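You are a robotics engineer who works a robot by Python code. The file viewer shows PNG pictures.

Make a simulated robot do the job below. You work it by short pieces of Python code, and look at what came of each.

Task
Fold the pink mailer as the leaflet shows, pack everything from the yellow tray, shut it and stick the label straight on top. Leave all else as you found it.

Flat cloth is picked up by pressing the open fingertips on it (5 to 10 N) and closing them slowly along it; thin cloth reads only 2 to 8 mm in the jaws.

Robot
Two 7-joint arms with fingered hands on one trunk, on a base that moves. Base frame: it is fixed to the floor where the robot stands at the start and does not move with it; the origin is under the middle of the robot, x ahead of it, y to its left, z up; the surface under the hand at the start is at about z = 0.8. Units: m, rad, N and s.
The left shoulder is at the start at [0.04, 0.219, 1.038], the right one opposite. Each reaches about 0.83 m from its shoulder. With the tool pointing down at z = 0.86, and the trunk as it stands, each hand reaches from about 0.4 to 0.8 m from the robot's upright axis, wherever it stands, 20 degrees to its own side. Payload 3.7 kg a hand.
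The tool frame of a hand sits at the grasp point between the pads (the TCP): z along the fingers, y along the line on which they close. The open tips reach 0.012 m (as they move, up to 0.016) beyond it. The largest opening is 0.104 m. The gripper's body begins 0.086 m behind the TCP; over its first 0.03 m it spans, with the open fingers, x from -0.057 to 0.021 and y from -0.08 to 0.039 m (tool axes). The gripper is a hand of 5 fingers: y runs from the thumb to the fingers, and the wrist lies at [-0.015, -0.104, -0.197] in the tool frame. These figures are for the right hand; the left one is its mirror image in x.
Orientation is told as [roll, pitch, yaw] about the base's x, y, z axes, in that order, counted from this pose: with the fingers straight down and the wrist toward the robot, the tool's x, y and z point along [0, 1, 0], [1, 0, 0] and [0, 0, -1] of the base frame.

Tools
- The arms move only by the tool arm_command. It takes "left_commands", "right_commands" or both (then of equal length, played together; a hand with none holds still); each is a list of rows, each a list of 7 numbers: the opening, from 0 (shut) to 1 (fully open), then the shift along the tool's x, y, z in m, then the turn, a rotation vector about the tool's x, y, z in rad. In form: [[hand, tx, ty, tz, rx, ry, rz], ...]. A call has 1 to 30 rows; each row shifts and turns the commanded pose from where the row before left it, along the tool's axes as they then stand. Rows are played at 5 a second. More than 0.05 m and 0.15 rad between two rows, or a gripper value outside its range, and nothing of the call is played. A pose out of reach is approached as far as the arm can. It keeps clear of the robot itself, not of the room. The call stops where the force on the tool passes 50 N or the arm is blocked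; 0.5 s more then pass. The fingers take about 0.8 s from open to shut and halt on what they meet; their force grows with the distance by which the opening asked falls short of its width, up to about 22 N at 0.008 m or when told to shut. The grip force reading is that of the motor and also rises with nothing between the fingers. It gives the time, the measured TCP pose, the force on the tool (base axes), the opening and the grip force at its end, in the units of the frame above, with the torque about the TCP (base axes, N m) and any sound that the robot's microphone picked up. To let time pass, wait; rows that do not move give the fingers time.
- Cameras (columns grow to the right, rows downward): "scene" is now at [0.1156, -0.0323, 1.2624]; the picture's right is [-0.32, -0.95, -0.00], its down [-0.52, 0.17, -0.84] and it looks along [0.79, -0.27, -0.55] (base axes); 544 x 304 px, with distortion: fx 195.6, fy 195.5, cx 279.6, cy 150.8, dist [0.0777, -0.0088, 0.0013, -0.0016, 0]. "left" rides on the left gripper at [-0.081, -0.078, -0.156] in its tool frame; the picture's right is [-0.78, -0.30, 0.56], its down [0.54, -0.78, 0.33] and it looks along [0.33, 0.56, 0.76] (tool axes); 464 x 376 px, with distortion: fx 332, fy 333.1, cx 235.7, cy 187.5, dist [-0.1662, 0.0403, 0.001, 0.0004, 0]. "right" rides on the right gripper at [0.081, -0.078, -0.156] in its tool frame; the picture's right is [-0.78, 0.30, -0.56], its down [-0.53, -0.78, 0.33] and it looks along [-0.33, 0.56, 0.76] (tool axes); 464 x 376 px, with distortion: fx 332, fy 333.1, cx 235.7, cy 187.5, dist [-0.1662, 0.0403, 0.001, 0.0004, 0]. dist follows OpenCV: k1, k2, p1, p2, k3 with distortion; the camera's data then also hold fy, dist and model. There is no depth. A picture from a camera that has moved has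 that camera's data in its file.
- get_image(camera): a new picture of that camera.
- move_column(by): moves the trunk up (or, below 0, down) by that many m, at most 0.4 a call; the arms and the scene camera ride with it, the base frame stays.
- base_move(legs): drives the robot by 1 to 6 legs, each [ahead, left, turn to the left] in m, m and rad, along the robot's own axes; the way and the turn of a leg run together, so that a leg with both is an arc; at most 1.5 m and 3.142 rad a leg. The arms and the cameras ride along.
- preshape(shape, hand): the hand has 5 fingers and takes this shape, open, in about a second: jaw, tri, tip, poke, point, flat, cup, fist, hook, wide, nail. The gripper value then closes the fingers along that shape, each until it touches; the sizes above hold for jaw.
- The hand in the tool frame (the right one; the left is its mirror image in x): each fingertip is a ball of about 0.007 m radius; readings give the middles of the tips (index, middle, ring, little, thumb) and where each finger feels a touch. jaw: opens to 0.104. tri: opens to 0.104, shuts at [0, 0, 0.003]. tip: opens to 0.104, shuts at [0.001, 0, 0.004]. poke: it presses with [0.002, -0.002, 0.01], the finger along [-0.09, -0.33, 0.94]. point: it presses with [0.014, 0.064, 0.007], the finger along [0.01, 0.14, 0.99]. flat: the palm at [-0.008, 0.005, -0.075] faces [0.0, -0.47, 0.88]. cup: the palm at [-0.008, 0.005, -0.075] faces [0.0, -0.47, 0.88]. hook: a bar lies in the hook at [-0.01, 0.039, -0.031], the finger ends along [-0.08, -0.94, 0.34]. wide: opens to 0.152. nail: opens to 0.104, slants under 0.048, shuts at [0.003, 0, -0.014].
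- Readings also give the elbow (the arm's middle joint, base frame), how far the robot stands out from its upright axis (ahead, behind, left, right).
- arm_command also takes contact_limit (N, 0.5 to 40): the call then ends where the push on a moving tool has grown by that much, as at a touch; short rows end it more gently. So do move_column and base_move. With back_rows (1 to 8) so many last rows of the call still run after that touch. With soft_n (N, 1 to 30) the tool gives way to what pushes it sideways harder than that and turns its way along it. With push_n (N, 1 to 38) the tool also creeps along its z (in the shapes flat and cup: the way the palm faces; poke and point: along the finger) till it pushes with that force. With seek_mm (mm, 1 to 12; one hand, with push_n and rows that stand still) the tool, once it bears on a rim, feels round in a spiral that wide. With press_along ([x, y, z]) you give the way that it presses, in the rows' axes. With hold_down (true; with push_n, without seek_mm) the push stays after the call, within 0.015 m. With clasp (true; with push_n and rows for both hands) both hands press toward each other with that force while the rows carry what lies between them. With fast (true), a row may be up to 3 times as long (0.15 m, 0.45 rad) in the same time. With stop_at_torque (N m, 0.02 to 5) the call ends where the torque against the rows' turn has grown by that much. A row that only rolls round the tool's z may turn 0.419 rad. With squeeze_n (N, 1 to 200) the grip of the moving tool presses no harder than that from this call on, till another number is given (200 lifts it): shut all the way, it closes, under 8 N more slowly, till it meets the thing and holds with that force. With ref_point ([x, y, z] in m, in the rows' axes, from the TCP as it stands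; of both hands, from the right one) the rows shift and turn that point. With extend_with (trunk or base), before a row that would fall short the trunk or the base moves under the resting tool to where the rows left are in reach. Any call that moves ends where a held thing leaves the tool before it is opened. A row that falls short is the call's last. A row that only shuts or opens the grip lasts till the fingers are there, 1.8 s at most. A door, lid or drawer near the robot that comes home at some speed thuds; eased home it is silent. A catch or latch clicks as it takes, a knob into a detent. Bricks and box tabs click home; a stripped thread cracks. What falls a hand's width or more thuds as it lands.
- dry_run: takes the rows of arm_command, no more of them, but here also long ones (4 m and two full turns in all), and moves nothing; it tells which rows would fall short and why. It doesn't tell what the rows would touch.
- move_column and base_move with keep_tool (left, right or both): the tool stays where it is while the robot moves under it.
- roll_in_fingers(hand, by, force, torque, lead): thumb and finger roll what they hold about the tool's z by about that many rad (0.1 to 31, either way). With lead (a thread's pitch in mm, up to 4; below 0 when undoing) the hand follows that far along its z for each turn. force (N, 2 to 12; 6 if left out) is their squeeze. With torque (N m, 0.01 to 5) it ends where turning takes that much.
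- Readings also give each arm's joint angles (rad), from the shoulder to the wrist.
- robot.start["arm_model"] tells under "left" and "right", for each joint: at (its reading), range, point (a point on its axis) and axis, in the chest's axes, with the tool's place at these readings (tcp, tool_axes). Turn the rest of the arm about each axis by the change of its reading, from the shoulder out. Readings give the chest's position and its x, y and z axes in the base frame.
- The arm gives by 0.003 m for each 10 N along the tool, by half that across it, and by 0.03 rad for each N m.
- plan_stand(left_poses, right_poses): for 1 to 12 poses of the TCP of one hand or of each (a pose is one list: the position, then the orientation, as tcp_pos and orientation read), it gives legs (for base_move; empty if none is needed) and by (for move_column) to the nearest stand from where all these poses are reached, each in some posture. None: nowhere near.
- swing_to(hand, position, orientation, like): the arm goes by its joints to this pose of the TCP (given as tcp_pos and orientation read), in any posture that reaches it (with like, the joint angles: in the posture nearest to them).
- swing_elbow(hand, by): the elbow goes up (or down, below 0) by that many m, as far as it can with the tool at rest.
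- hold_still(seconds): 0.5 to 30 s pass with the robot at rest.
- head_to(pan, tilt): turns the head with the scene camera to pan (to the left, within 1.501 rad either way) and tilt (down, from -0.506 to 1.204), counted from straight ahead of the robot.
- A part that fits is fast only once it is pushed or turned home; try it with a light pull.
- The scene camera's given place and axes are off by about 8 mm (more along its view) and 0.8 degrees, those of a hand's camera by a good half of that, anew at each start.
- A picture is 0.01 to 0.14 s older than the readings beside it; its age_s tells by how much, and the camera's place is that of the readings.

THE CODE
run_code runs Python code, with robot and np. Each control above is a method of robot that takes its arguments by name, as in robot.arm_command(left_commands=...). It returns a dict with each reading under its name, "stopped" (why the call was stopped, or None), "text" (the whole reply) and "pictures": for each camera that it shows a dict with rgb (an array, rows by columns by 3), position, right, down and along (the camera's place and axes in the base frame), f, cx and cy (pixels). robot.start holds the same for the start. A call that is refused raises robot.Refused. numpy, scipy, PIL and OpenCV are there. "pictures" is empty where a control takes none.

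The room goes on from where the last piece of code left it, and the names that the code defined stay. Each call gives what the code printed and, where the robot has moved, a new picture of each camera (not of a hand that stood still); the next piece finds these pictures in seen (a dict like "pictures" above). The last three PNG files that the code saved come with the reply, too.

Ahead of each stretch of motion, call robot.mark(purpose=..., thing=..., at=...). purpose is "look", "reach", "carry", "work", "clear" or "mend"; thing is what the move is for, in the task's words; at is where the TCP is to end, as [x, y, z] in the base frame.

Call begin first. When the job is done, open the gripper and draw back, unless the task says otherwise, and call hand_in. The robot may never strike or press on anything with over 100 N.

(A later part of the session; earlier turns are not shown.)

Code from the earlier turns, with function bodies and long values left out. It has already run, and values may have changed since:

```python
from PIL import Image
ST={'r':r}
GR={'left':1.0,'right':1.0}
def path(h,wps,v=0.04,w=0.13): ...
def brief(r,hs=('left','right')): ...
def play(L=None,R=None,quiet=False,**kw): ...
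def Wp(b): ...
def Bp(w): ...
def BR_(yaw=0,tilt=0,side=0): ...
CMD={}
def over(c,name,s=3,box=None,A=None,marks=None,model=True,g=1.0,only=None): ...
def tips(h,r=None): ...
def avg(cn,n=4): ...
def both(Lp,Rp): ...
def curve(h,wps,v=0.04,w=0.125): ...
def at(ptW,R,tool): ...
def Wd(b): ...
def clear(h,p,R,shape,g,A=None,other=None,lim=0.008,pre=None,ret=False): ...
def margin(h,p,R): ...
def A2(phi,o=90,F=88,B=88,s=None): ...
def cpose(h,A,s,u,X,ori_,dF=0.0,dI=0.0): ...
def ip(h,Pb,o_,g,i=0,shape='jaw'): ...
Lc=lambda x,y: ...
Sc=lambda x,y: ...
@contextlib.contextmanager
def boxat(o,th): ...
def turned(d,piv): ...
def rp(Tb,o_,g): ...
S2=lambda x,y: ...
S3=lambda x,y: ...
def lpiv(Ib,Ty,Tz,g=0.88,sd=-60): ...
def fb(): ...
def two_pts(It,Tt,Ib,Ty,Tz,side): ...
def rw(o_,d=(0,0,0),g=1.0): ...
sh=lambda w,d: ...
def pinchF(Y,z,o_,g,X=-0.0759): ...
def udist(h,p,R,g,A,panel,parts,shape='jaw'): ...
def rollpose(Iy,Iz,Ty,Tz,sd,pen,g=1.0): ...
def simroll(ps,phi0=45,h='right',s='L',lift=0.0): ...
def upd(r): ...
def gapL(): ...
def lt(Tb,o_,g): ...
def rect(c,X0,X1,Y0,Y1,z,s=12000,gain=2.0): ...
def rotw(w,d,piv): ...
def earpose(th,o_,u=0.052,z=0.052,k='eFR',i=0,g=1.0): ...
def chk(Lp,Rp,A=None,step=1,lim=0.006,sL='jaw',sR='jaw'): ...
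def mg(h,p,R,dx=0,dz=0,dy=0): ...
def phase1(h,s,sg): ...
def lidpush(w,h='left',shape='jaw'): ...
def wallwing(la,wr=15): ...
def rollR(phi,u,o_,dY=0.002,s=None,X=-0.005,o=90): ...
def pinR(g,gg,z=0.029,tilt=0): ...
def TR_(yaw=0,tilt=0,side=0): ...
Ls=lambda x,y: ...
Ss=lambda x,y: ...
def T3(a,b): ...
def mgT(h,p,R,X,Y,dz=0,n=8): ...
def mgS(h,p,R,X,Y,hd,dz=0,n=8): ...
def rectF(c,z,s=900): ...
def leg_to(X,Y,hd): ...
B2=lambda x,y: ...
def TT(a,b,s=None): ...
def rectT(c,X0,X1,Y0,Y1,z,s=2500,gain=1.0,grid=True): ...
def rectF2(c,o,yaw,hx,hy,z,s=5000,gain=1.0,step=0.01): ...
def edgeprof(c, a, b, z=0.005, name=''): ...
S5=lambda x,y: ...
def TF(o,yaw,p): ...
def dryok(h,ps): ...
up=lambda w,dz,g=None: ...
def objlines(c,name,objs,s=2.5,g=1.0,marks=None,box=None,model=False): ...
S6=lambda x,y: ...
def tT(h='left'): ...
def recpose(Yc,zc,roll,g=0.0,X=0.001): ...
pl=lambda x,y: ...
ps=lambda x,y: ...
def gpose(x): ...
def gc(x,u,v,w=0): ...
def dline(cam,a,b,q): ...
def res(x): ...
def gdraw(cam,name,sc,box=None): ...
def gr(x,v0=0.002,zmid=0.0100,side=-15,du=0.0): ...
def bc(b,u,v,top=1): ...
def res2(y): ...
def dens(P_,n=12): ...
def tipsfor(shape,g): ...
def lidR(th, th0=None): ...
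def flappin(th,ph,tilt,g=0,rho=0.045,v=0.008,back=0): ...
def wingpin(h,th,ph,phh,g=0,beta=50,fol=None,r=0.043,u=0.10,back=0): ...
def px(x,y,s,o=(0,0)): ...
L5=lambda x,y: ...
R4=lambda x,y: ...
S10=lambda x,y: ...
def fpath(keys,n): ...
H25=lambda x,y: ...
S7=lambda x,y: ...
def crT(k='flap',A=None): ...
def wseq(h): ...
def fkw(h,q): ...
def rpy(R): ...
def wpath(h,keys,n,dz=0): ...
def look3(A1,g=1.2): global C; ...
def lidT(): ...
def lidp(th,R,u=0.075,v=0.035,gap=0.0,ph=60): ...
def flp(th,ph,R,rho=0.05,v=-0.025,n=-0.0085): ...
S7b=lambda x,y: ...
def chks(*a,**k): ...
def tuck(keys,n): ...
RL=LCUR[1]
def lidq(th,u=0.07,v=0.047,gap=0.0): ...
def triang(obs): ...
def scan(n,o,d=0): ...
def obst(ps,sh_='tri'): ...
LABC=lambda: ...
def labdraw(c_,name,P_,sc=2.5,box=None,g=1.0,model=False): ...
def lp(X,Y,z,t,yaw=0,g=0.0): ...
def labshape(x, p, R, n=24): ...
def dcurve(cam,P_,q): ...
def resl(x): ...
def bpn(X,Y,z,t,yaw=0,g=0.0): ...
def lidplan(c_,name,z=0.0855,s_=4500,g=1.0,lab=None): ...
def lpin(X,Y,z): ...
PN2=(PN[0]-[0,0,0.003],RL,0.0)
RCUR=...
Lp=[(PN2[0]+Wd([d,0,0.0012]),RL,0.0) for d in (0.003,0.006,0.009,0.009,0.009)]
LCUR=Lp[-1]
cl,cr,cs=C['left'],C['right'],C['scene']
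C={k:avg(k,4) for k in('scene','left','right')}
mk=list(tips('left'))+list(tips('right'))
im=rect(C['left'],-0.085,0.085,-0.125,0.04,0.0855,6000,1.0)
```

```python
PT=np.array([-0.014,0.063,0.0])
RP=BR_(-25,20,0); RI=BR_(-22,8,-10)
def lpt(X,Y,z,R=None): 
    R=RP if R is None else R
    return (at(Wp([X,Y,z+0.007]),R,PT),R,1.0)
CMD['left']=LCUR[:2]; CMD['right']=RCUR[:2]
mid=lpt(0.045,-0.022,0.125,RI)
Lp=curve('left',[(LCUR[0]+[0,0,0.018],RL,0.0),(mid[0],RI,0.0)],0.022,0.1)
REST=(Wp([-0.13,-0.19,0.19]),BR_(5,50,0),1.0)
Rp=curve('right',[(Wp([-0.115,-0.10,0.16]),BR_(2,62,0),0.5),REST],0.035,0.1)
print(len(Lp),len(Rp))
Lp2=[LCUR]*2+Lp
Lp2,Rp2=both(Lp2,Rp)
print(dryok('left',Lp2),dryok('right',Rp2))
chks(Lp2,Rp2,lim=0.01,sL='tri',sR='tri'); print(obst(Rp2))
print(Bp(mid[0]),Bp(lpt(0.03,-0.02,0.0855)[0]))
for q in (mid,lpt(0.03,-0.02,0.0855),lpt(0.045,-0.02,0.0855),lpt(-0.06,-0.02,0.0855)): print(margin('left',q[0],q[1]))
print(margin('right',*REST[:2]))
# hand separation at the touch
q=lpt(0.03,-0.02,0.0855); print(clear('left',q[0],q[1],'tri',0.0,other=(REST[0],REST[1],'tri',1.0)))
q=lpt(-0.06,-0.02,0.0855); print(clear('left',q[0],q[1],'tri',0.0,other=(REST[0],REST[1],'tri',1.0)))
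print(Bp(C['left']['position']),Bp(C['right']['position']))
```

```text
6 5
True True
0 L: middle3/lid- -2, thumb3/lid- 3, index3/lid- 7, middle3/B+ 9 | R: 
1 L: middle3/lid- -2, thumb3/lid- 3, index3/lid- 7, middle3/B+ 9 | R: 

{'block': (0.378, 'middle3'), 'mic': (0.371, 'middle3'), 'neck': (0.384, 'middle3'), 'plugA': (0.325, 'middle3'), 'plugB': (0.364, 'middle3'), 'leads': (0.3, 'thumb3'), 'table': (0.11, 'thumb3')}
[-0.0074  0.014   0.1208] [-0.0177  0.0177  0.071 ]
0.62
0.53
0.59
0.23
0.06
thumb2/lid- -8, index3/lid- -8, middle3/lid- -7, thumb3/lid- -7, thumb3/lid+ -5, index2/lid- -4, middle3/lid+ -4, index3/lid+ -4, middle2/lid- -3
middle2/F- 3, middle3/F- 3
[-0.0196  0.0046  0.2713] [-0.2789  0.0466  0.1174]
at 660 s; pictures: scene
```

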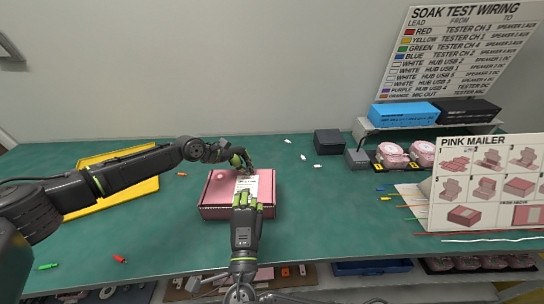

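```python
for P_,Rr in (([-0.10,-0.22,0.2],(10,35,0)),([-0.08,-0.22,0.2],(15,30,0)),([-0.06,-0.24,0.2],(25,25,0)),([-0.08,-0.2,0.19],(20,40,0)),([-0.05,-0.22,0.18],(35,25,0)),([-0.05,-0.22,0.18],(35,10,0))):
    p=Wp(P_); R=BR_(*Rr); print(P_,Rr,margin('right',p,R),obst([(p,R,1.0)]))
PF=np.array([0.008,0.105,-0.019])
for yaw in (-10,-20,-30):
  for t in (0,10):
    R=BR_(yaw,t,0); print(yaw,t,[margin('left',at(Wp([X,-0.02,0.0925]),R,PF),R) for X in (0.045,0.03,-0.06)])
```

```text
[-0.1, -0.22, 0.2] (10, 35, 0) -- {'block': (0.336, 'middle3'), 'mic': (0.33, 'middle3'), 'neck': (0.338, 'middle3'), 'plugA': (0.291, 'middle3'), 'plugB': (0.332, 'middle3'), 'leads': (0.278, 'thumb3'), 'table': (0.156, 'thumb3')}
[-0.08, -0.22, 0.2] (15, 30, 0) 0.08 {'block': (0.317, 'middle3'), 'mic': (0.319, 'middle3'), 'neck': (0.326, 'middle3'), 'plugA': (0.275, 'middle3'), 'plugB': (0.313, 'middle3'), 'leads': (0.275, 'thumb3'), 'table': (0.16, 'thumb3')}
[-0.06, -0.24, 0.2] (25, 25, 0) 0.20 {'block': (0.295, 'middle3'), 'mic': (0.299, 'middle3'), 'neck': (0.297, 'little1'), 'plugA': (0.257, 'middle3'), 'plugB': (0.295, 'middle3'), 'leads': (0.253, 'thumb3'), 'table': (0.165, 'thumb3')}
[-0.08, -0.2, 0.19] (20, 40, 0) 0.11 {'block': (0.329, 'middle3'), 'mic': (0.333, 'little1'), 'neck': (0.343, 'little1'), 'plugA': (0.283, 'middle3'), 'plugB': (0.318, 'middle3'), 'leads': (0.281, 'motor'), 'table': (0.142, 'thumb3')}
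[-0.05, -0.22, 0.18] (35, 25, 0) 0.31 {'block': (0.291, 'middle3'), 'mic': (0.29, 'little1'), 'neck': (0.294, 'little1'), 'plugA': (0.245, 'middle3'), 'plugB': (0.278, 'middle3'), 'leads': (0.25, 'thumb3'), 'table': (0.145, 'thumb3')}
[-0.05, -0.22, 0.18] (35, 10, 0) 0.42 {'block': (0.283, 'middle3'), 'mic': (0.288, 'little1'), 'neck': (0.292, 'little1'), 'plugA': (0.233, 'middle3'), 'plugB': (0.266, 'middle3'), 'leads': (0.256, 'thumb3'), 'table': (0.159, 'thumb3')}
-10 0 ['0.48', '0.43', '0.13']
-10 10 ['0.44', '0.39', '0.12']
-20 0 ['0.50', '0.44', '0.13']
-20 10 ['0.46', '0.41', '0.13']
-30 0 ['0.56', '0.50', '0.18']
-30 10 ['0.53', '0.47', '0.18']
at 660 s; pictures: none, as the robot has not moved
```

```python
RF=BR_(-25,0,0)
REST=(Wp([-0.06,-0.24,0.2]),BR_(25,25,0),1.0)
CMD['left']=LCUR[:2]; CMD['right']=RCUR[:2]
pF=at(Wp([0.032,-0.02,0.0925]),RF,PF); pF=np.array([pF[0],pF[1],Wp([0,0,0.118])[2]])
print(Bp(pF))
Lp=[LCUR]*1+curve('left',[(LCUR[0]+Wd([-0.004,0.002,0.02]),RL,0.0),(pF,RF,0.0)],0.022,0.09)
Rp=curve('right',[(Wp([-0.105,-0.11,0.162]),BR_(6,58,0),0.5),REST],0.04,0.11)
print(len(Lp),len(Rp))
ok=dryok('left',Lp) and dryok('right',Rp)
s=chks(Lp,Rp,lim=0.01,sL='tri',sR='tri'); print(obst(Rp))
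print([round(float(Bp(p[0])[1]),3) for p in Rp])
```

```text
[-0.0665  0.0171  0.118 ]
9 9
0 L: middle3/lid- -2, thumb3/lid- 3, index3/lid- 7, middle3/B+ 9 | R: 

{'block': (0.295, 'middle3'), 'mic': (0.299, 'middle3'), 'neck': (0.297, 'little1'), 'plugA': (0.257, 'middle3'), 'plugB': (0.295, 'middle3'), 'leads': (0.253, 'thumb3'), 'table': (0.115, 'thumb3')}
[-0.07, -0.103, -0.127, -0.151, -0.173, -0.193, -0.211, -0.227, -0.24]
at 660 s; pictures: scene
```

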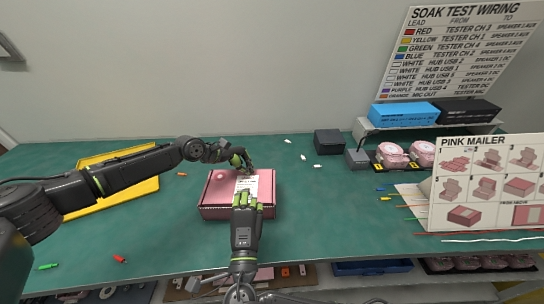

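```python
robot.mark(purpose='reach',thing='label',at=[float(x) for x in pF])
r=play(L=Lp,R=Rp); LCUR=Lp[-1]; RCUR=Rp[-1]
r=upd(robot.preshape(shape='flat',hand='left')); GR['left']=1.0; LCUR=(LCUR[0],LCUR[1],1.0); brief(r,['left'])
print(r['left_fingertips']); print(np.round([Bp(t) for t in tips('left')],4))
C={k:avg(k,3) for k in('scene','left','right')}
lidplan(C['left'],'a.png',lab=(0.003,-0.021)); lidplan(C['scene'],'b.png',lab=(0.003,-0.021)); over(C['right'],'c.png',2.5,model=False)
```

```text
t 662.9 stopped: None
  left [ 0.5935 -0.0055  0.9213] [ 0.001 -0.002 -0.743] F [-0.3, -0.4, -1.1] T [0.02, 0.0, -0.02] w 0.0 ff 6.9
  right [ 0.5228 -0.2519  1.0026] [ 0.001 -0.435  0.127] F [-0.3, -0.2, -0.2] T [-0.01, -0.02, -0.04] w 0.096 ff 0.0
  > left joints allow a turn about the tool's z of: [3.491, -2.094]
  > right joints allow a turn about the tool's z of: [1.047, -4.014]
t 663.9 stopped: None
  left [ 0.5935 -0.0058  0.9212] [-0.001 -0.002 -0.743] F [0.7, 0.2, 0.1] T [0.02, -0.02, -0.01] w 0.0958 ff 0.1
[[-0.013, 0.0938, -0.0226], [0.0097, 0.1036, -0.0162], [0.0336, 0.0909, -0.0181], [0.0554, 0.0641, -0.027], [-0.0455, 0.0539, -0.0459]]
[[ 0.0116 -0.0354  0.1421]
 [ 0.0301 -0.019   0.1357]
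 [ 0.0286  0.0081  0.1375]
 [ 0.0135  0.0392  0.1463]
 [-0.0383 -0.048   0.1653]]
at 665 s; pictures: scene, right, left, a.png, b.png, c.png
```

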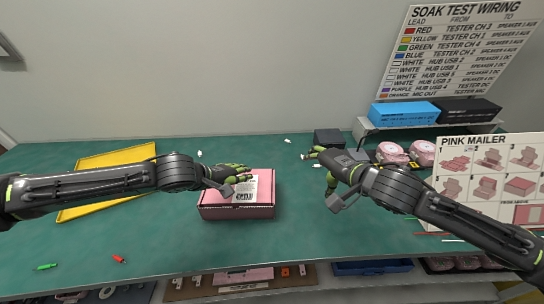

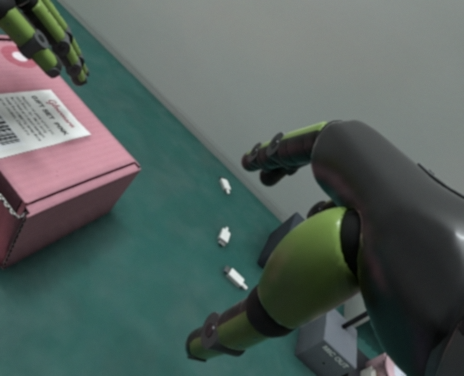

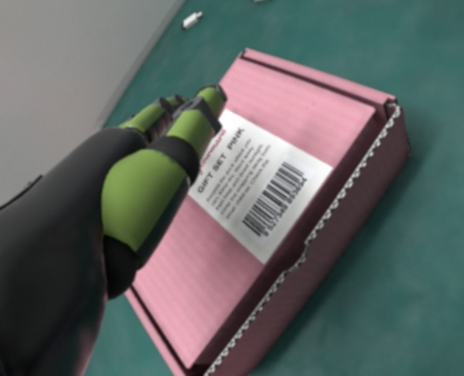

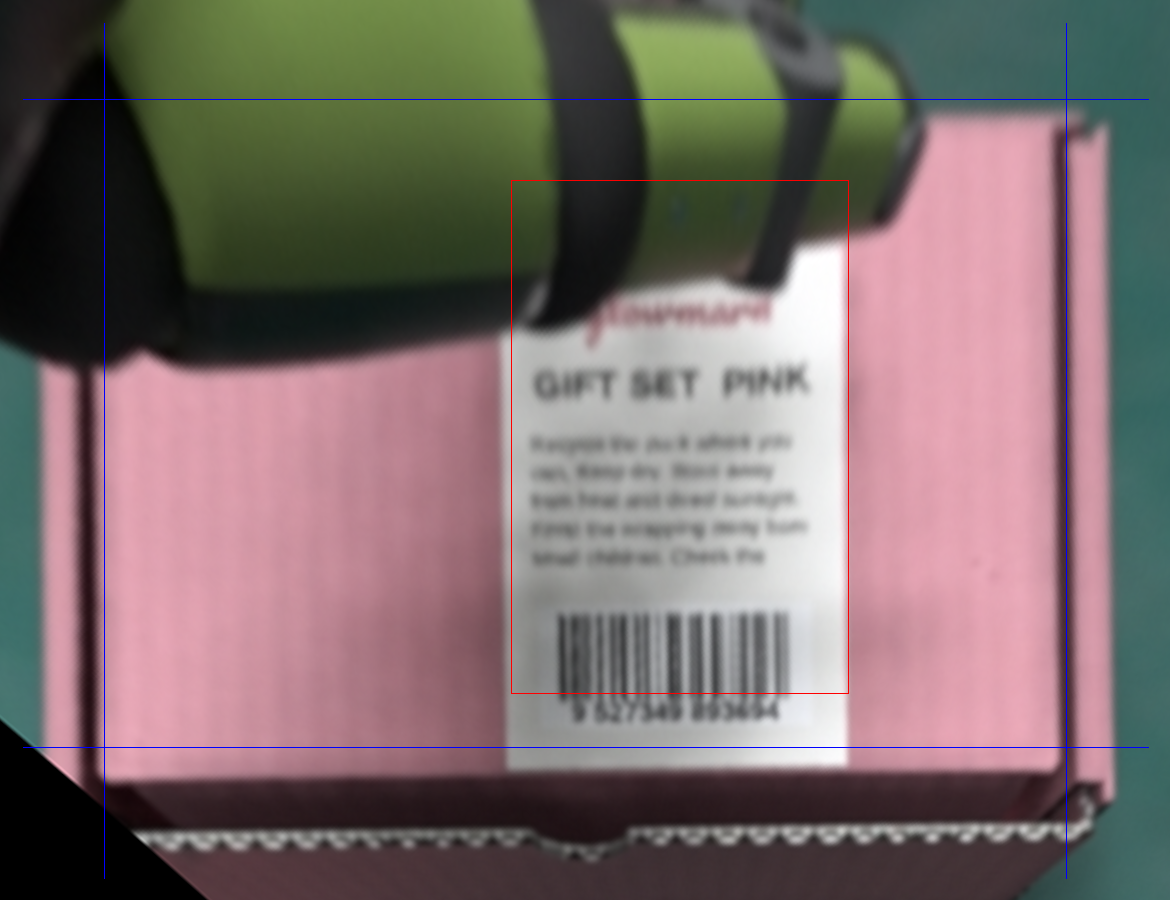

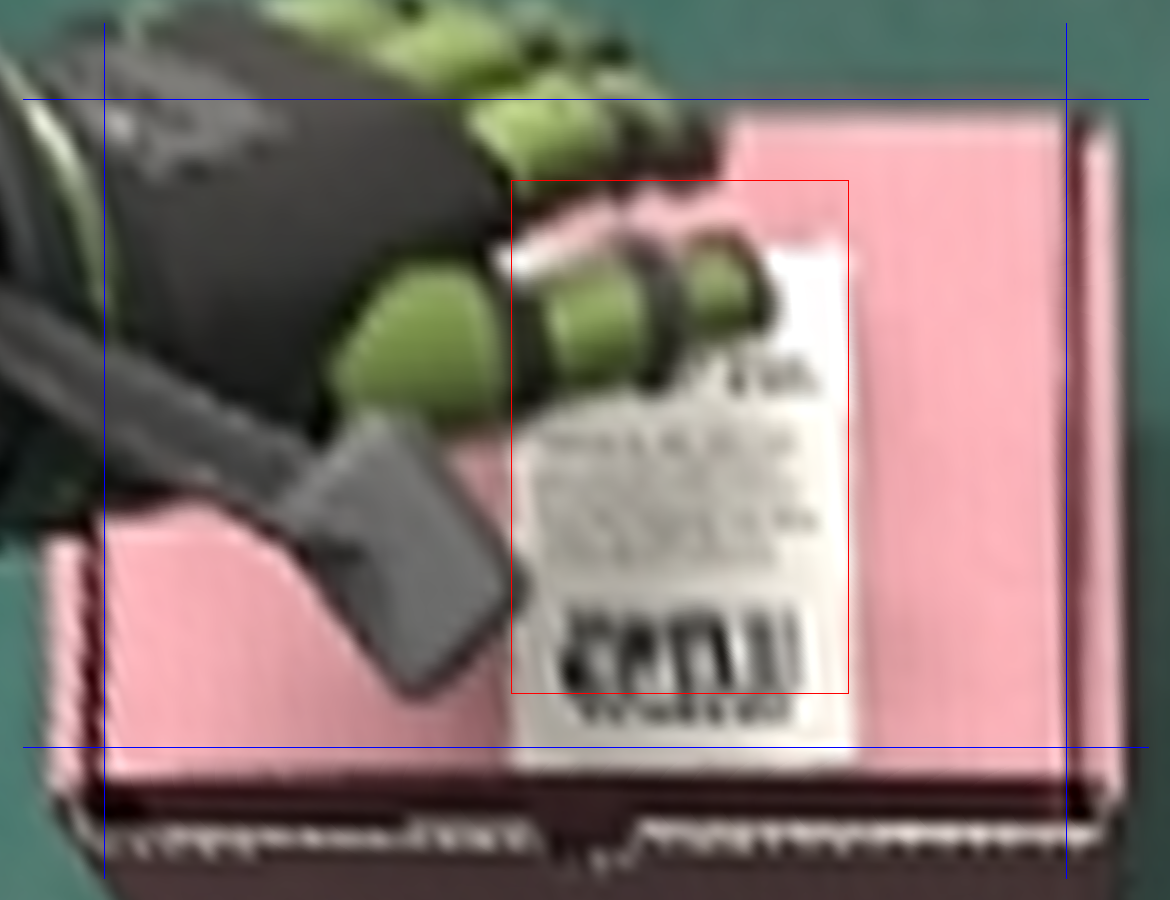

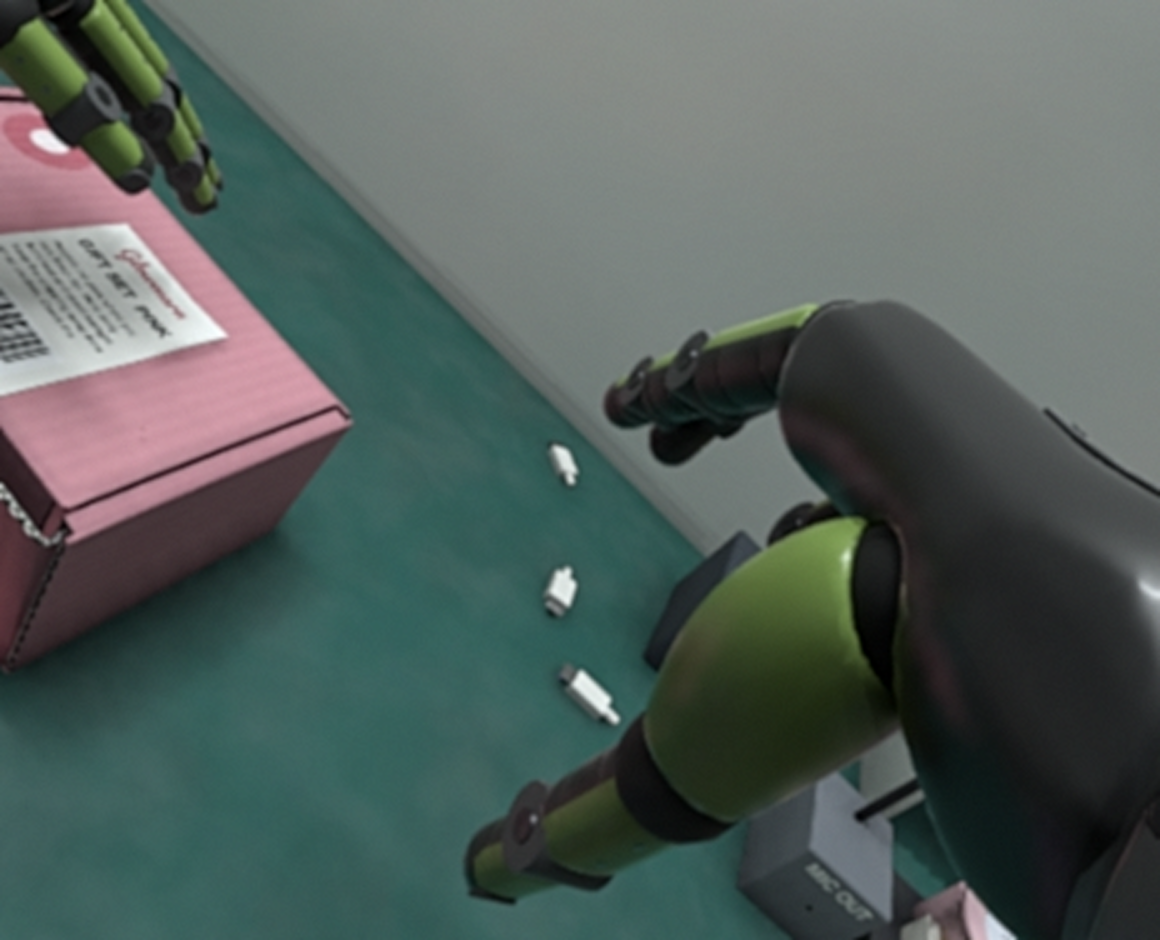

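```python
C['right']=avg('right',8)
over(C['right'],'a.png',9,(0,70,130,180),model=False,g=1.2)
lidplan(C['right'],'b.png',lab=(0.003,-0.021),g=1.2)
print(Bp(C['right']['position']),Bp(C['left']['position']))
```

```text
[-0.2241 -0.2257  0.3099] [-0.1714 -0.0254  0.2733]
at 668 s; pictures: a.png, b.png
```

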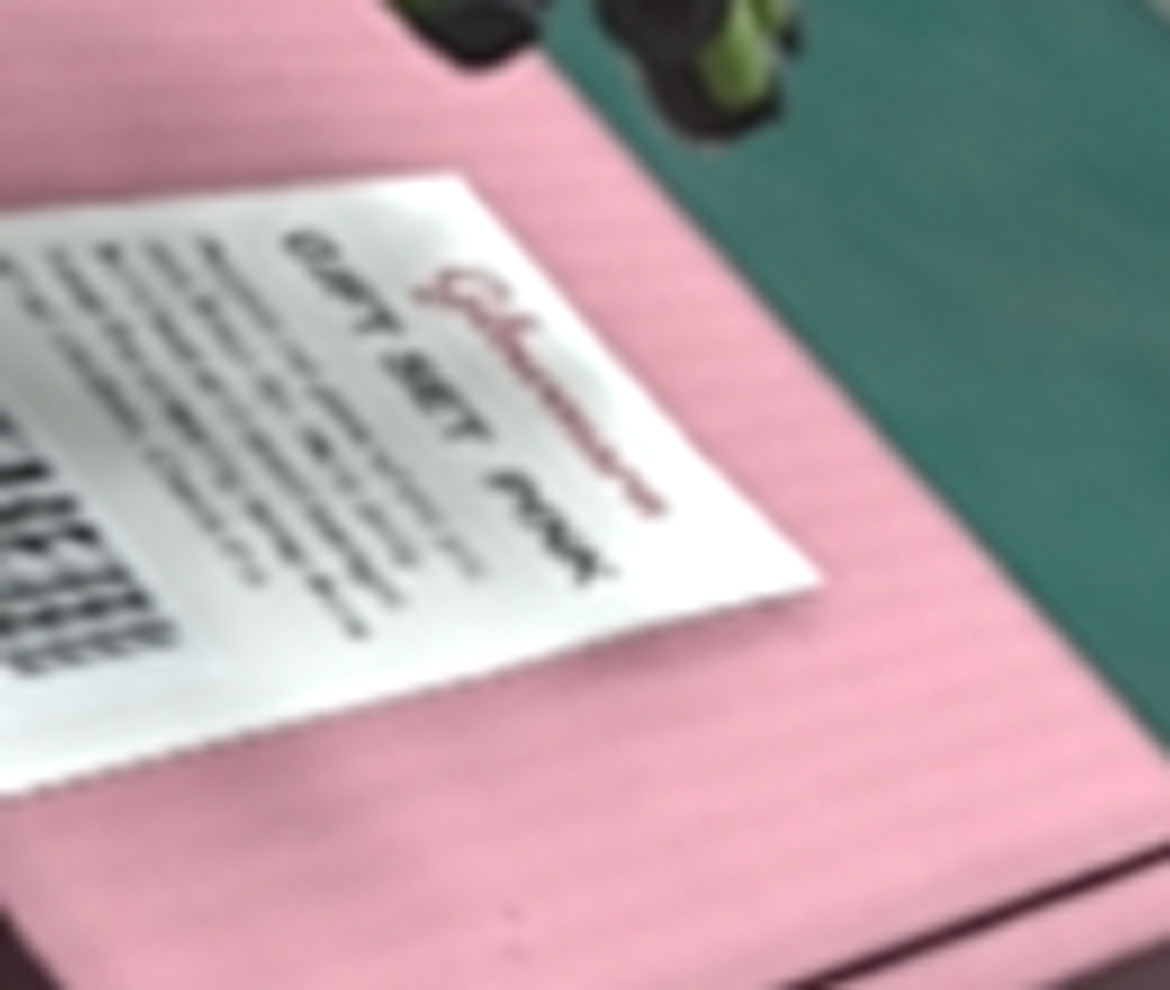

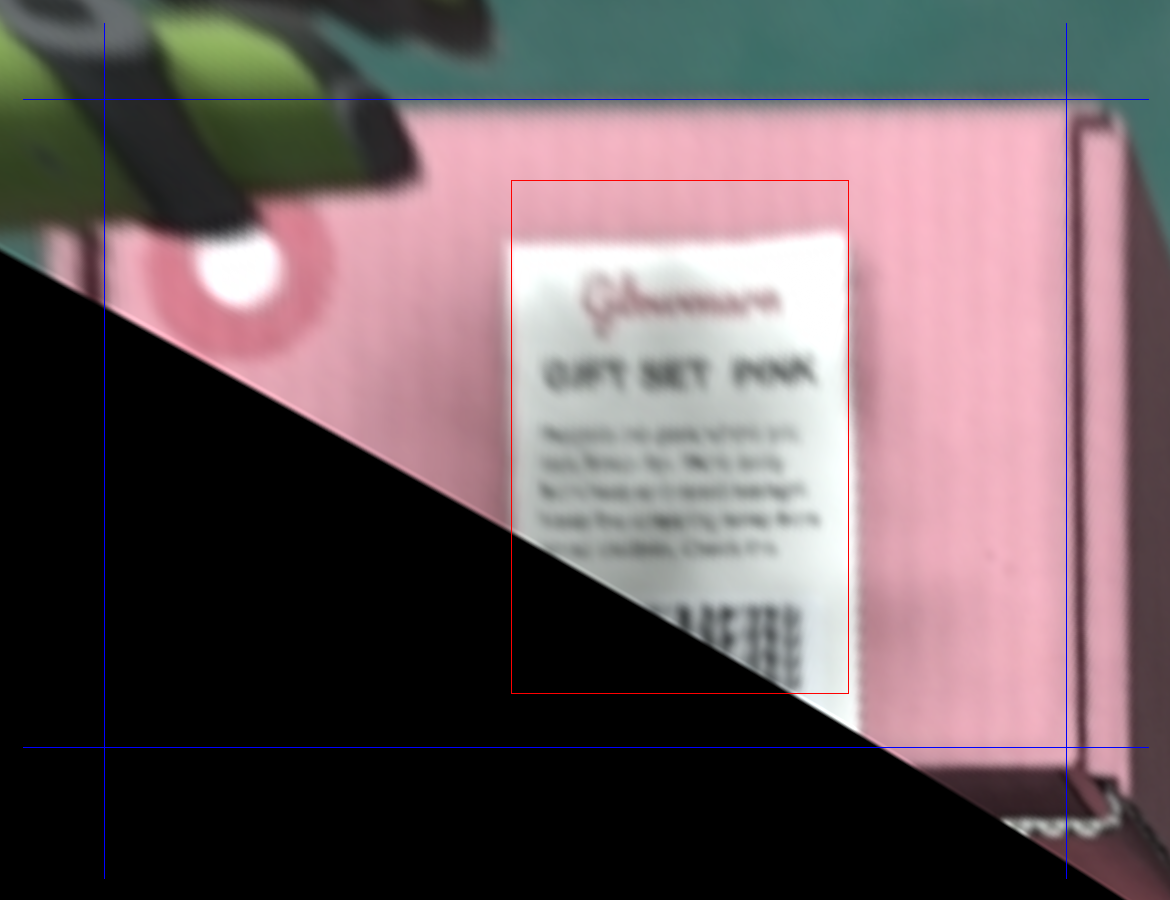

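```python
TF=np.array(ST['r']['left_fingertips'])
def flatR(yaw,tilt):
    best=None
    for s in np.arange(-12,12,0.1):
        R=BR_(yaw,tilt,s); d=abs((R@(TF[0]-TF[2]))[2])
        if best is None or d<best[0]: best=(d,s,R)
    return best[2]
RF2=flatR(-5,18)
def lfl(X,Y,z,R=None):
    R=RF2 if R is None else R
    return (at(Wp([X,Y,z+0.007]),R,TF[1]),R,1.0)
q=lfl(0.040,-0.0205,0.0845)
print(np.round([Bp(q[0]+q[1]@t) for t in TF],4), margin('left',q[0],q[1]))
print(Bp(q[0]+q[1]@np.array([0.015,-0.104,-0.197])),Bp(q[0]+q[1]@np.array([-0.086,-0.085,-0.166])))
CMD['left']=LCUR[:2]
q0=lfl(0.040,-0.0205,0.0925)
Lp=curve('left',[q0],0.015,0.09); CMD['left']=q0[:2]; Lp+=path('left',[q+(0.003,)]); Lp+=[q]*3; CMD['left']=LCUR[:2]
print(len(Lp),dryok('left',Lp))
print([round(min(Bp(p+R@t)[2] for t in TF)-0.007,4) for p,R,g in Lp])
```

```text
[[ 0.0275 -0.0428  0.092 ]
 [ 0.04   -0.0205  0.0915]
 [ 0.0286  0.0041  0.092 ]
 [ 0.0015  0.0272  0.0946]
 [-0.0193 -0.0738  0.0981]] 0.46
[-0.2135 -0.0142  0.1987] [-0.1909 -0.1133  0.1641]
12 True
[np.float64(0.1214), np.float64(0.1156), np.float64(0.1099), np.float64(0.1042), np.float64(0.0984), np.float64(0.0925), np.float64(0.0898), np.float64(0.0872), np.float64(0.0845), np.float64(0.0845), np.float64(0.0845), np.float64(0.0845)]
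at 670 s; pictures: scene
```

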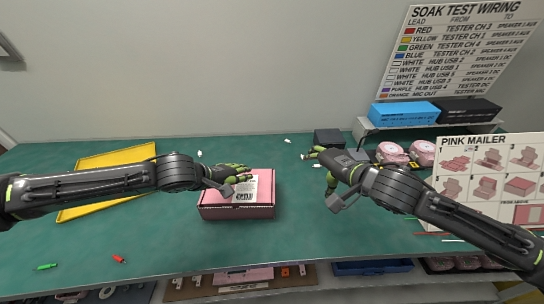

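```python
robot.mark(purpose='reach',thing='label',at=[float(x) for x in q[0]])
CMD['left']=LCUR[:2]
r=play(L=Lp); LCUR=q
print(r['text']); print(np.round([Bp(t) for t in tips('left')],4))
C={k:avg(k,3) for k in('left','right')}
lidplan(C['left'],'a.png',lab=(0.003,-0.021)); lidplan(C['right'],'b.png',lab=(0.003,-0.021),g=1.2)
```

```text
off left [-0.0026 -0.0017  0.0006] 0.003
t 672.6 stopped: None
  left [ 0.5937 -0.0462  0.8456] [ 0.118 -0.317 -0.396] F [0.3, -0.4, 0.4] T [-0.01, 0.0, 0.01] w 0.0 ff 0.0
  > left_mean force: [-0.55, -0.09, 0.0]
  > right_mean force: [0.02, 0.08, -0.08]
  > left joints allow a turn about the tool's z of: [1.396, -0.873]
t: 672.6
left_tcp_pos: [0.5937, -0.0462, 0.8456]
left_orientation: [0.118, -0.317, -0.396]
left_force: [0.3, -0.4, 0.4]
left_mean force: [-0.55, -0.09, 0.0]
left_torque: [-0.01, 0.0, 0.01]
left_grip_width: 0.0
left_finger_force: 0.0
left_shape: flat
left_fingertips: [[-0.0128, 0.0959, -0.0258], [0.0108, 0.1057, -0.0201], [0.0336, 0.0974, -0.0235], [0.0556, 0.0764, -0.0353], [-0.0407, 0.0574, -0.0472]]
left_joint angles: [1.11, 0.656, -1.751, 2.066, 0.031, -1.422, 1.59]
left_elbow: [0.4943, 0.289, 1.0735]
right_tcp_pos: [0.5227, -0.2521, 1.0027]
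right_orientation: [0.001, -0.435, 0.127]
right_force: [0.6, -0.1, 0.4]
right_mean force: [0.02, 0.08, -0.08]
right_torque: [0.03, -0.01, 0.0]
right_grip_width: 0.096
right_finger_force: 0.0
right_shape: tri
right_fingertips: [[0.0086, 0.0592, 0.0029], [-0.009, 0.0583, 0.0042], [-0.0245, -0.0065, -0.0554], [-0.0359, -0.0071, -0.0619], [0.0005, -0.0596, 0.001]]
right_joint angles: [0.801, 0.899, -0.92, 2.33, 0.457, -1.096, 0.86]
right_elbow: [0.1593, -0.5003, 1.0548]
left joints allow a turn about the tool's z of: [1.396, -0.873]
trunk travel left (down, up): [-0.43, 0.041]
robot x, y, heading: [0.1085, -0.0041, -0.315]
stands out: [0.578, 0.322, 0.463, 0.532]
chest position: [0.1126, -0.0051, 1.1935]
chest axes: [[0.9511, -0.3089, -0.0019], [0.3089, 0.9511, 0.0003], [0.0017, -0.0009, 1.0]]
head pan, tilt: [-0.002, 0.721]
[[ 0.0264 -0.0456  0.0965]
 [ 0.0387 -0.0225  0.0968]
 [ 0.0309  0.0005  0.1   ]
 [ 0.0084  0.0231  0.107 ]
 [-0.0183 -0.072   0.1016]]
at 673 s; pictures: scene, left, a.png, b.png
```

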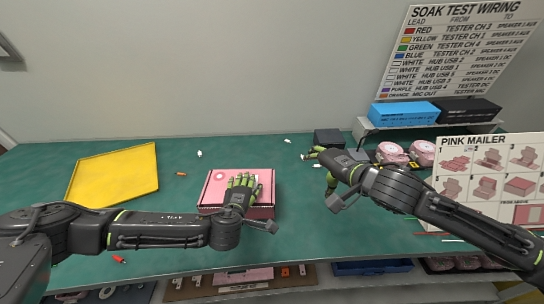

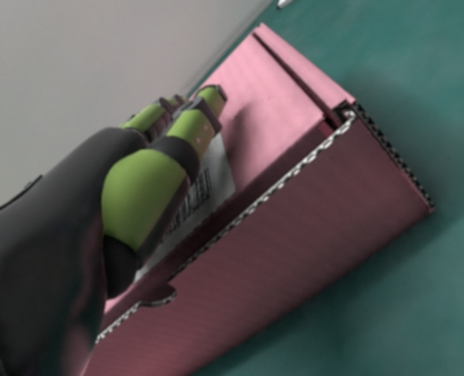

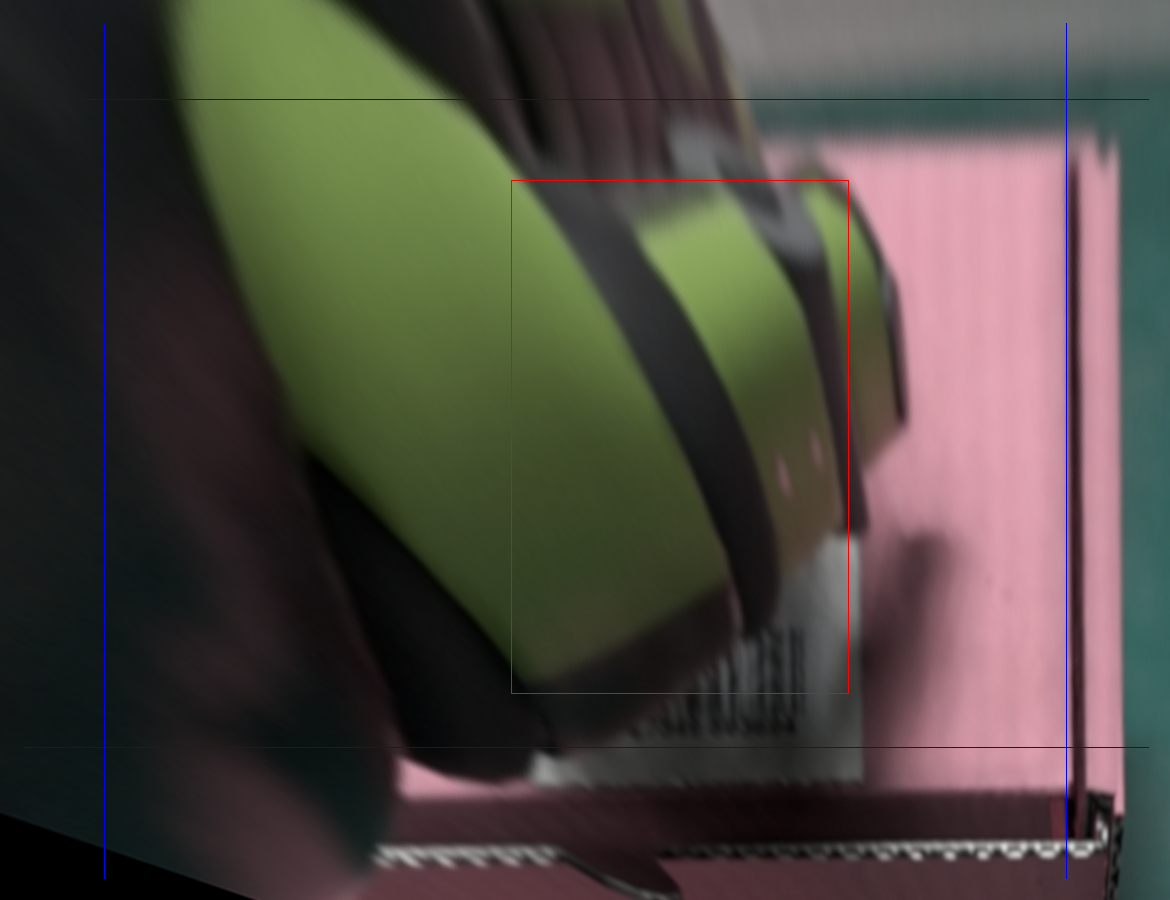

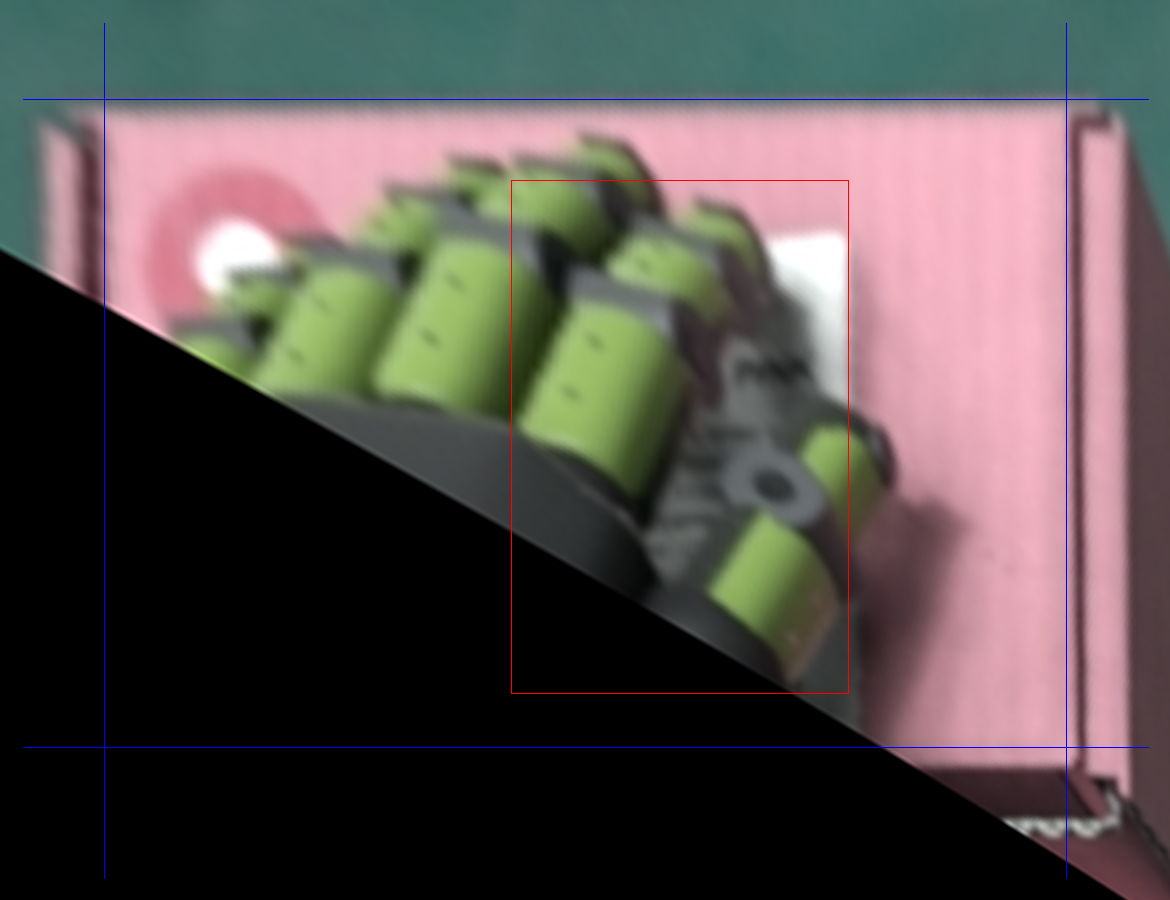

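```python
TF=np.array(ST['r']['left_fingertips'])
print([j['range'] for j in robot.start['arm_model']['left']['joints']] if 'joints' in robot.start['arm_model']['left'] else robot.start['arm_model']['left'].keys())
RF2=flatR(-9,17)
q=lfl(0.040,-0.0205,0.0845)
print(np.round([Bp(q[0]+q[1]@t) for t in TF],4), margin('left',q[0],q[1]))
CMD['left']=None
Lp=path('left',[q+(0.003,)],w=0.04)+[q]*3
print(len(Lp),[round(min(Bp(p+R@t)[2] for t in TF)-0.007,4) for p,R,g in Lp])
r=play(L=Lp); LCUR=q
print([l for l in r['text'].split('\n') if 'touch' in l or 'joint angles' in l]); print(np.round([Bp(t) for t in tips('left')],4))
C={k:avg(k,3) for k in('left','right')}
lidplan(C['left'],'a.png',lab=(0.003,-0.021)); lidplan(C['right'],'b.png',lab=(0.003,-0.021),g=1.2)
```

```text
dict_keys(['at', 'range', 'point', 'axis', 'slides', 'tcp', 'tool_axes'])
[[ 0.0256 -0.0423  0.0932]
 [ 0.04   -0.0205  0.0915]
 [ 0.0345  0.0033  0.0932]
 [ 0.0143  0.0283  0.0992]
 [-0.0211 -0.064   0.1013]] 0.44
6 [np.float64(0.088), np.float64(0.0862), np.float64(0.0845), np.float64(0.0845), np.float64(0.0845), np.float64(0.0845)]
t 676.7 stopped: None
  left [ 0.5962 -0.0399  0.843 ] [ 0.043 -0.296 -0.465] F [-0.5, 0.0, 0.7] T [0.02, 0.03, -0.04] w 0.0 ff 0.0
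  > left_mean force: [0.13, 0.01, 0.17]
  > right_mean force: [0.01, 0.0, -0.32]
  > left joints allow a turn about the tool's z of: [1.222, -1.745]
['left_joint angles: [1.115, 0.757, -1.747, 2.08, 0.042, -1.222, 1.576]', 'right_joint angles: [0.801, 0.899, -0.92, 2.33, 0.457, -1.096, 0.86]']
[[ 0.0261 -0.0427  0.0932]
 [ 0.0405 -0.0209  0.0916]
 [ 0.0349  0.0029  0.0933]
 [ 0.0148  0.0279  0.0994]
 [-0.0206 -0.0645  0.1013]]
at 677 s; pictures: scene, left, a.png, b.png
```

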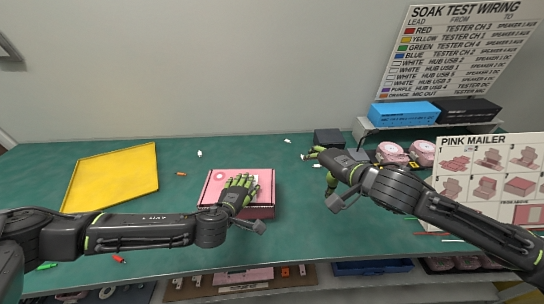

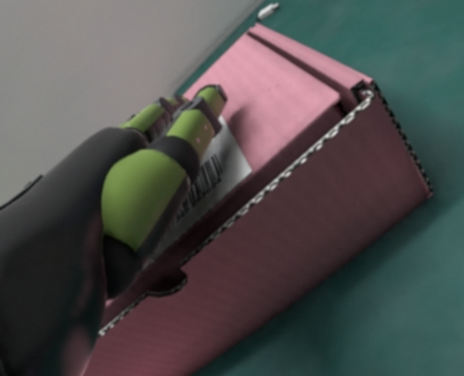

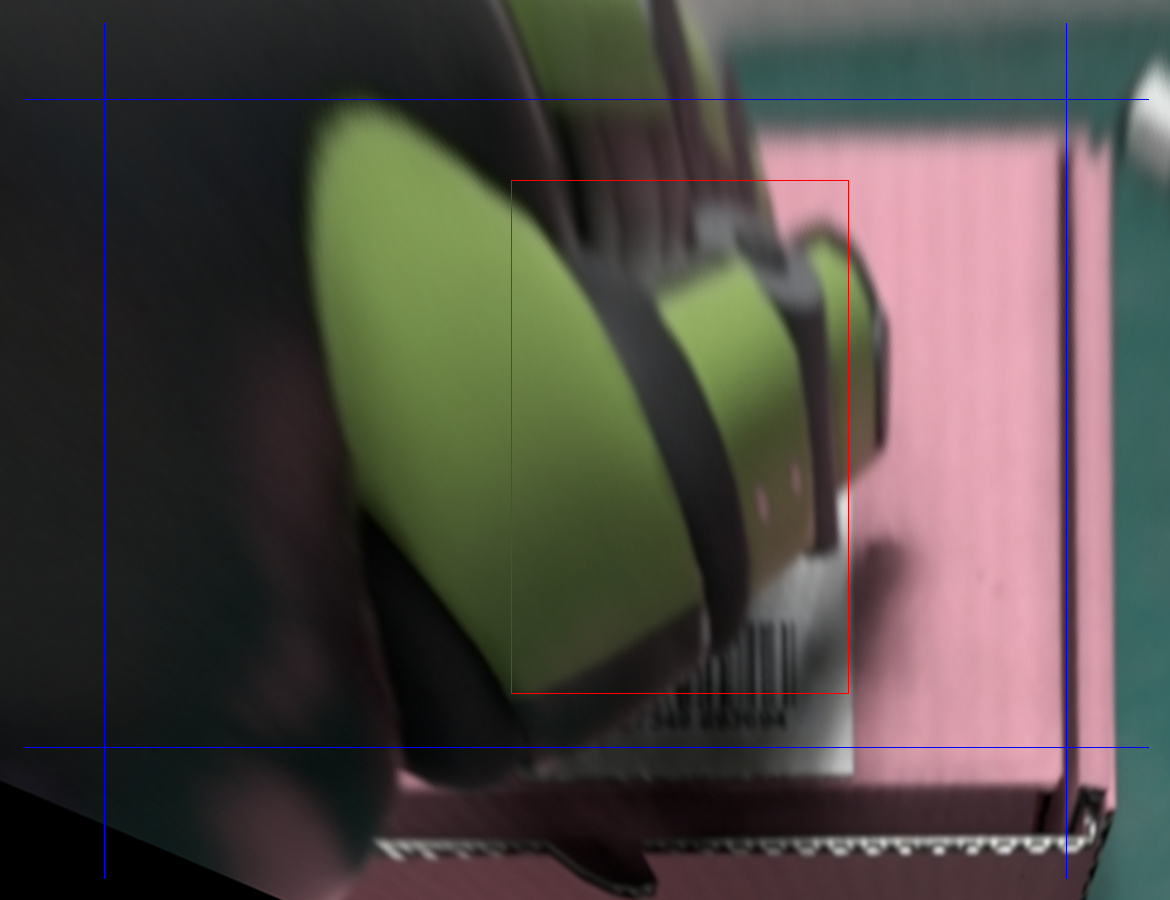

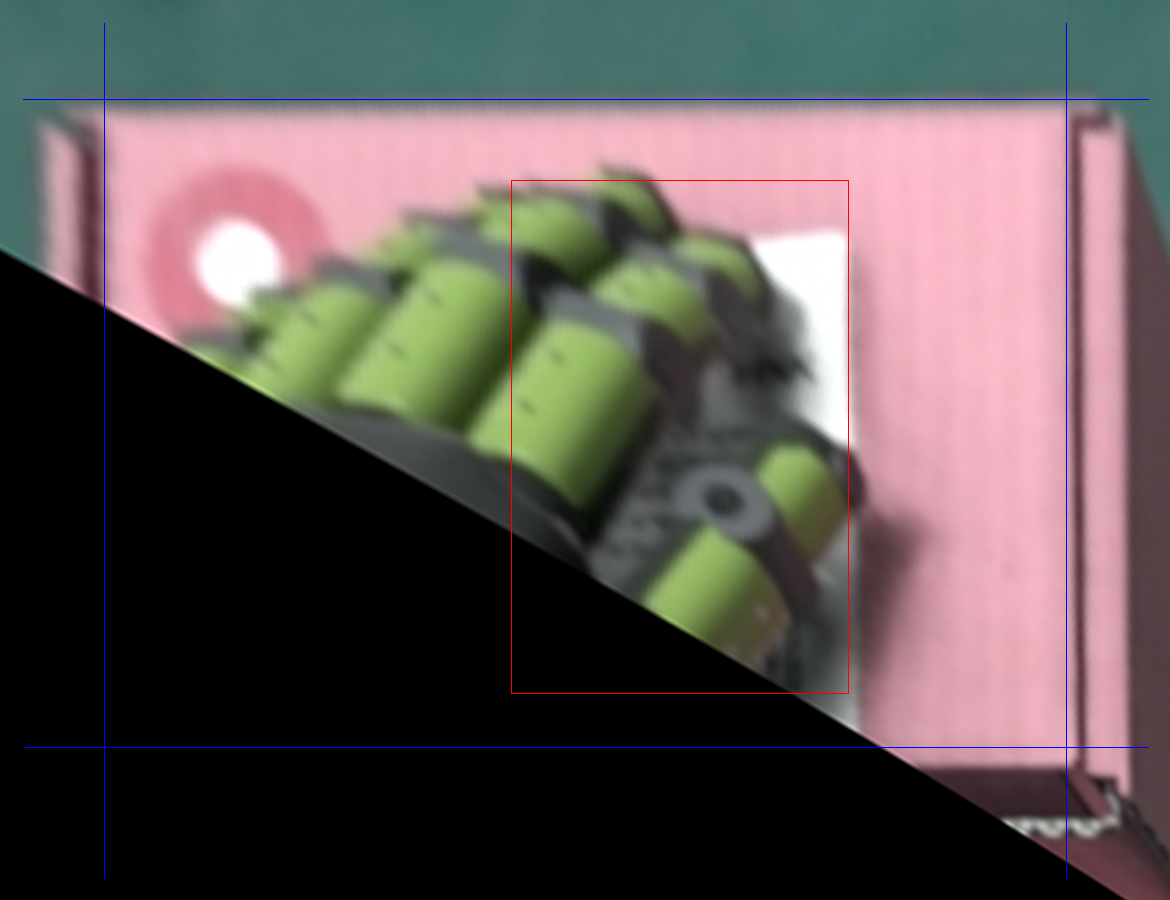

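```python
CMD['left']=LCUR[:2]
q=lfl(0.040,-0.0205,0.0815)
Lp=path('left',[q+(0.002,)])+[q]*3
r=play(L=Lp); LCUR=q
print([l for l in r['text'].split('\n') if 'touch' in l or 'joint angles' in l]); print(np.round([Bp(t) for t in tips('left')],4))
print(r['left_fingertips'])
```

```text
t 680.5 stopped: None
  left [ 0.5972 -0.04    0.8408] [ 0.043 -0.301 -0.464] F [0.3, -0.6, 1.6] T [-0.08, -0.14, 0.03] w 0.0 ff 0.0
  > left_mean force: [-0.17, -0.23, 1.1]
  > left_touch: [[-0.0122, 0.0949, -0.0188], [0.0113, 0.1051, -0.0142], -, -, -]
  > right_mean force: [0.15, 0.02, 0.25]
  > left joints allow a turn about the tool's z of: [1.222, -1.745]
['left_touch: [[-0.0122, 0.0949, -0.0188], [0.0113, 0.1051, -0.0142], -, -, -]', 'left_joint angles: [1.108, 0.754, -1.747, 2.073, 0.031, -1.22, 1.58]', 'right_joint angles: [0.801, 0.899, -0.92, 2.328, 0.457, -1.096, 0.86]']
[[ 0.028  -0.0425  0.0907]
 [ 0.0426 -0.0203  0.0905]
 [ 0.0356  0.0033  0.0916]
 [ 0.0154  0.0282  0.0975]
 [-0.0199 -0.0642  0.0993]]
[[-0.0128, 0.0968, -0.0248], [0.0113, 0.1072, -0.0203], [0.0336, 0.0974, -0.0235], [0.0556, 0.0764, -0.0353], [-0.0407, 0.0574, -0.0472]]
at 681 s; pictures: scene, left
```

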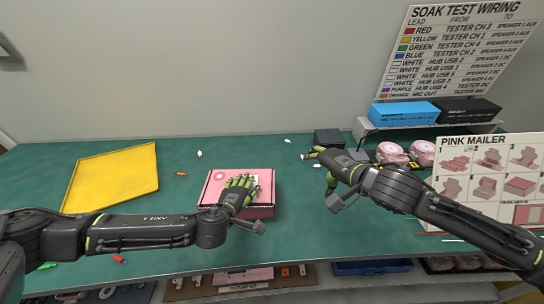

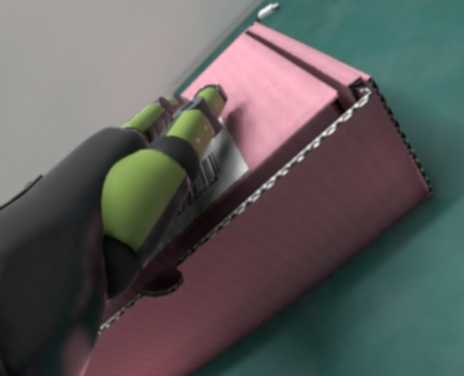

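```python
C0={k:avg(k,3) for k in('right',)}
CMD['left']=LCUR[:2]
q1=lfl(0.039,-0.0205,0.079); q=lfl(0.046,-0.0205,0.079)
robot.mark(purpose='mend',thing='label',at=[float(x) for x in q[0]])
Lp=path('left',[q1+(0.002,),q+(0.002,)])+[q]*3
r=play(L=Lp); LCUR=q
print([l for l in r['text'].split('\n') if 'touch' in l]); print(np.round([Bp(t) for t in tips('left')],4))
C={k:avg(k,3) for k in('left','right')}
lidplan(C['left'],'a.png',lab=(0.003,-0.021)); lidplan(C['right'],'b.png',lab=(0.003,-0.021),g=1.2)
```

```text
off left [ 0.0027 -0.0002  0.0019] 0.013
t 685.1 stopped: None
  left [ 0.6043 -0.0415  0.8393] [ 0.043 -0.309 -0.464] F [-0.5, -0.4, 4.6] T [-0.16, -0.33, -0.05] w 0.0 ff 0.1
  > left_mean force: [-1.22, 0.43, 3.87]
  > left_touch: [[-0.0122, 0.095, -0.018], [0.0097, 0.1028, -0.0147], -, -, -]
  > right_mean force: [0.18, -0.16, 0.06]
  > left joints allow a turn about the tool's z of: [1.222, -1.745]
['left_touch: [[-0.0122, 0.095, -0.018], [0.0097, 0.1028, -0.0147], -, -, -]']
[[ 0.0349 -0.0416  0.0915]
 [ 0.0482 -0.0188  0.0887]
 [ 0.0424  0.004   0.0907]
 [ 0.0222  0.029   0.0965]
 [-0.0131 -0.0634  0.0981]]
at 686 s; pictures: scene, left, a.png, b.png
```

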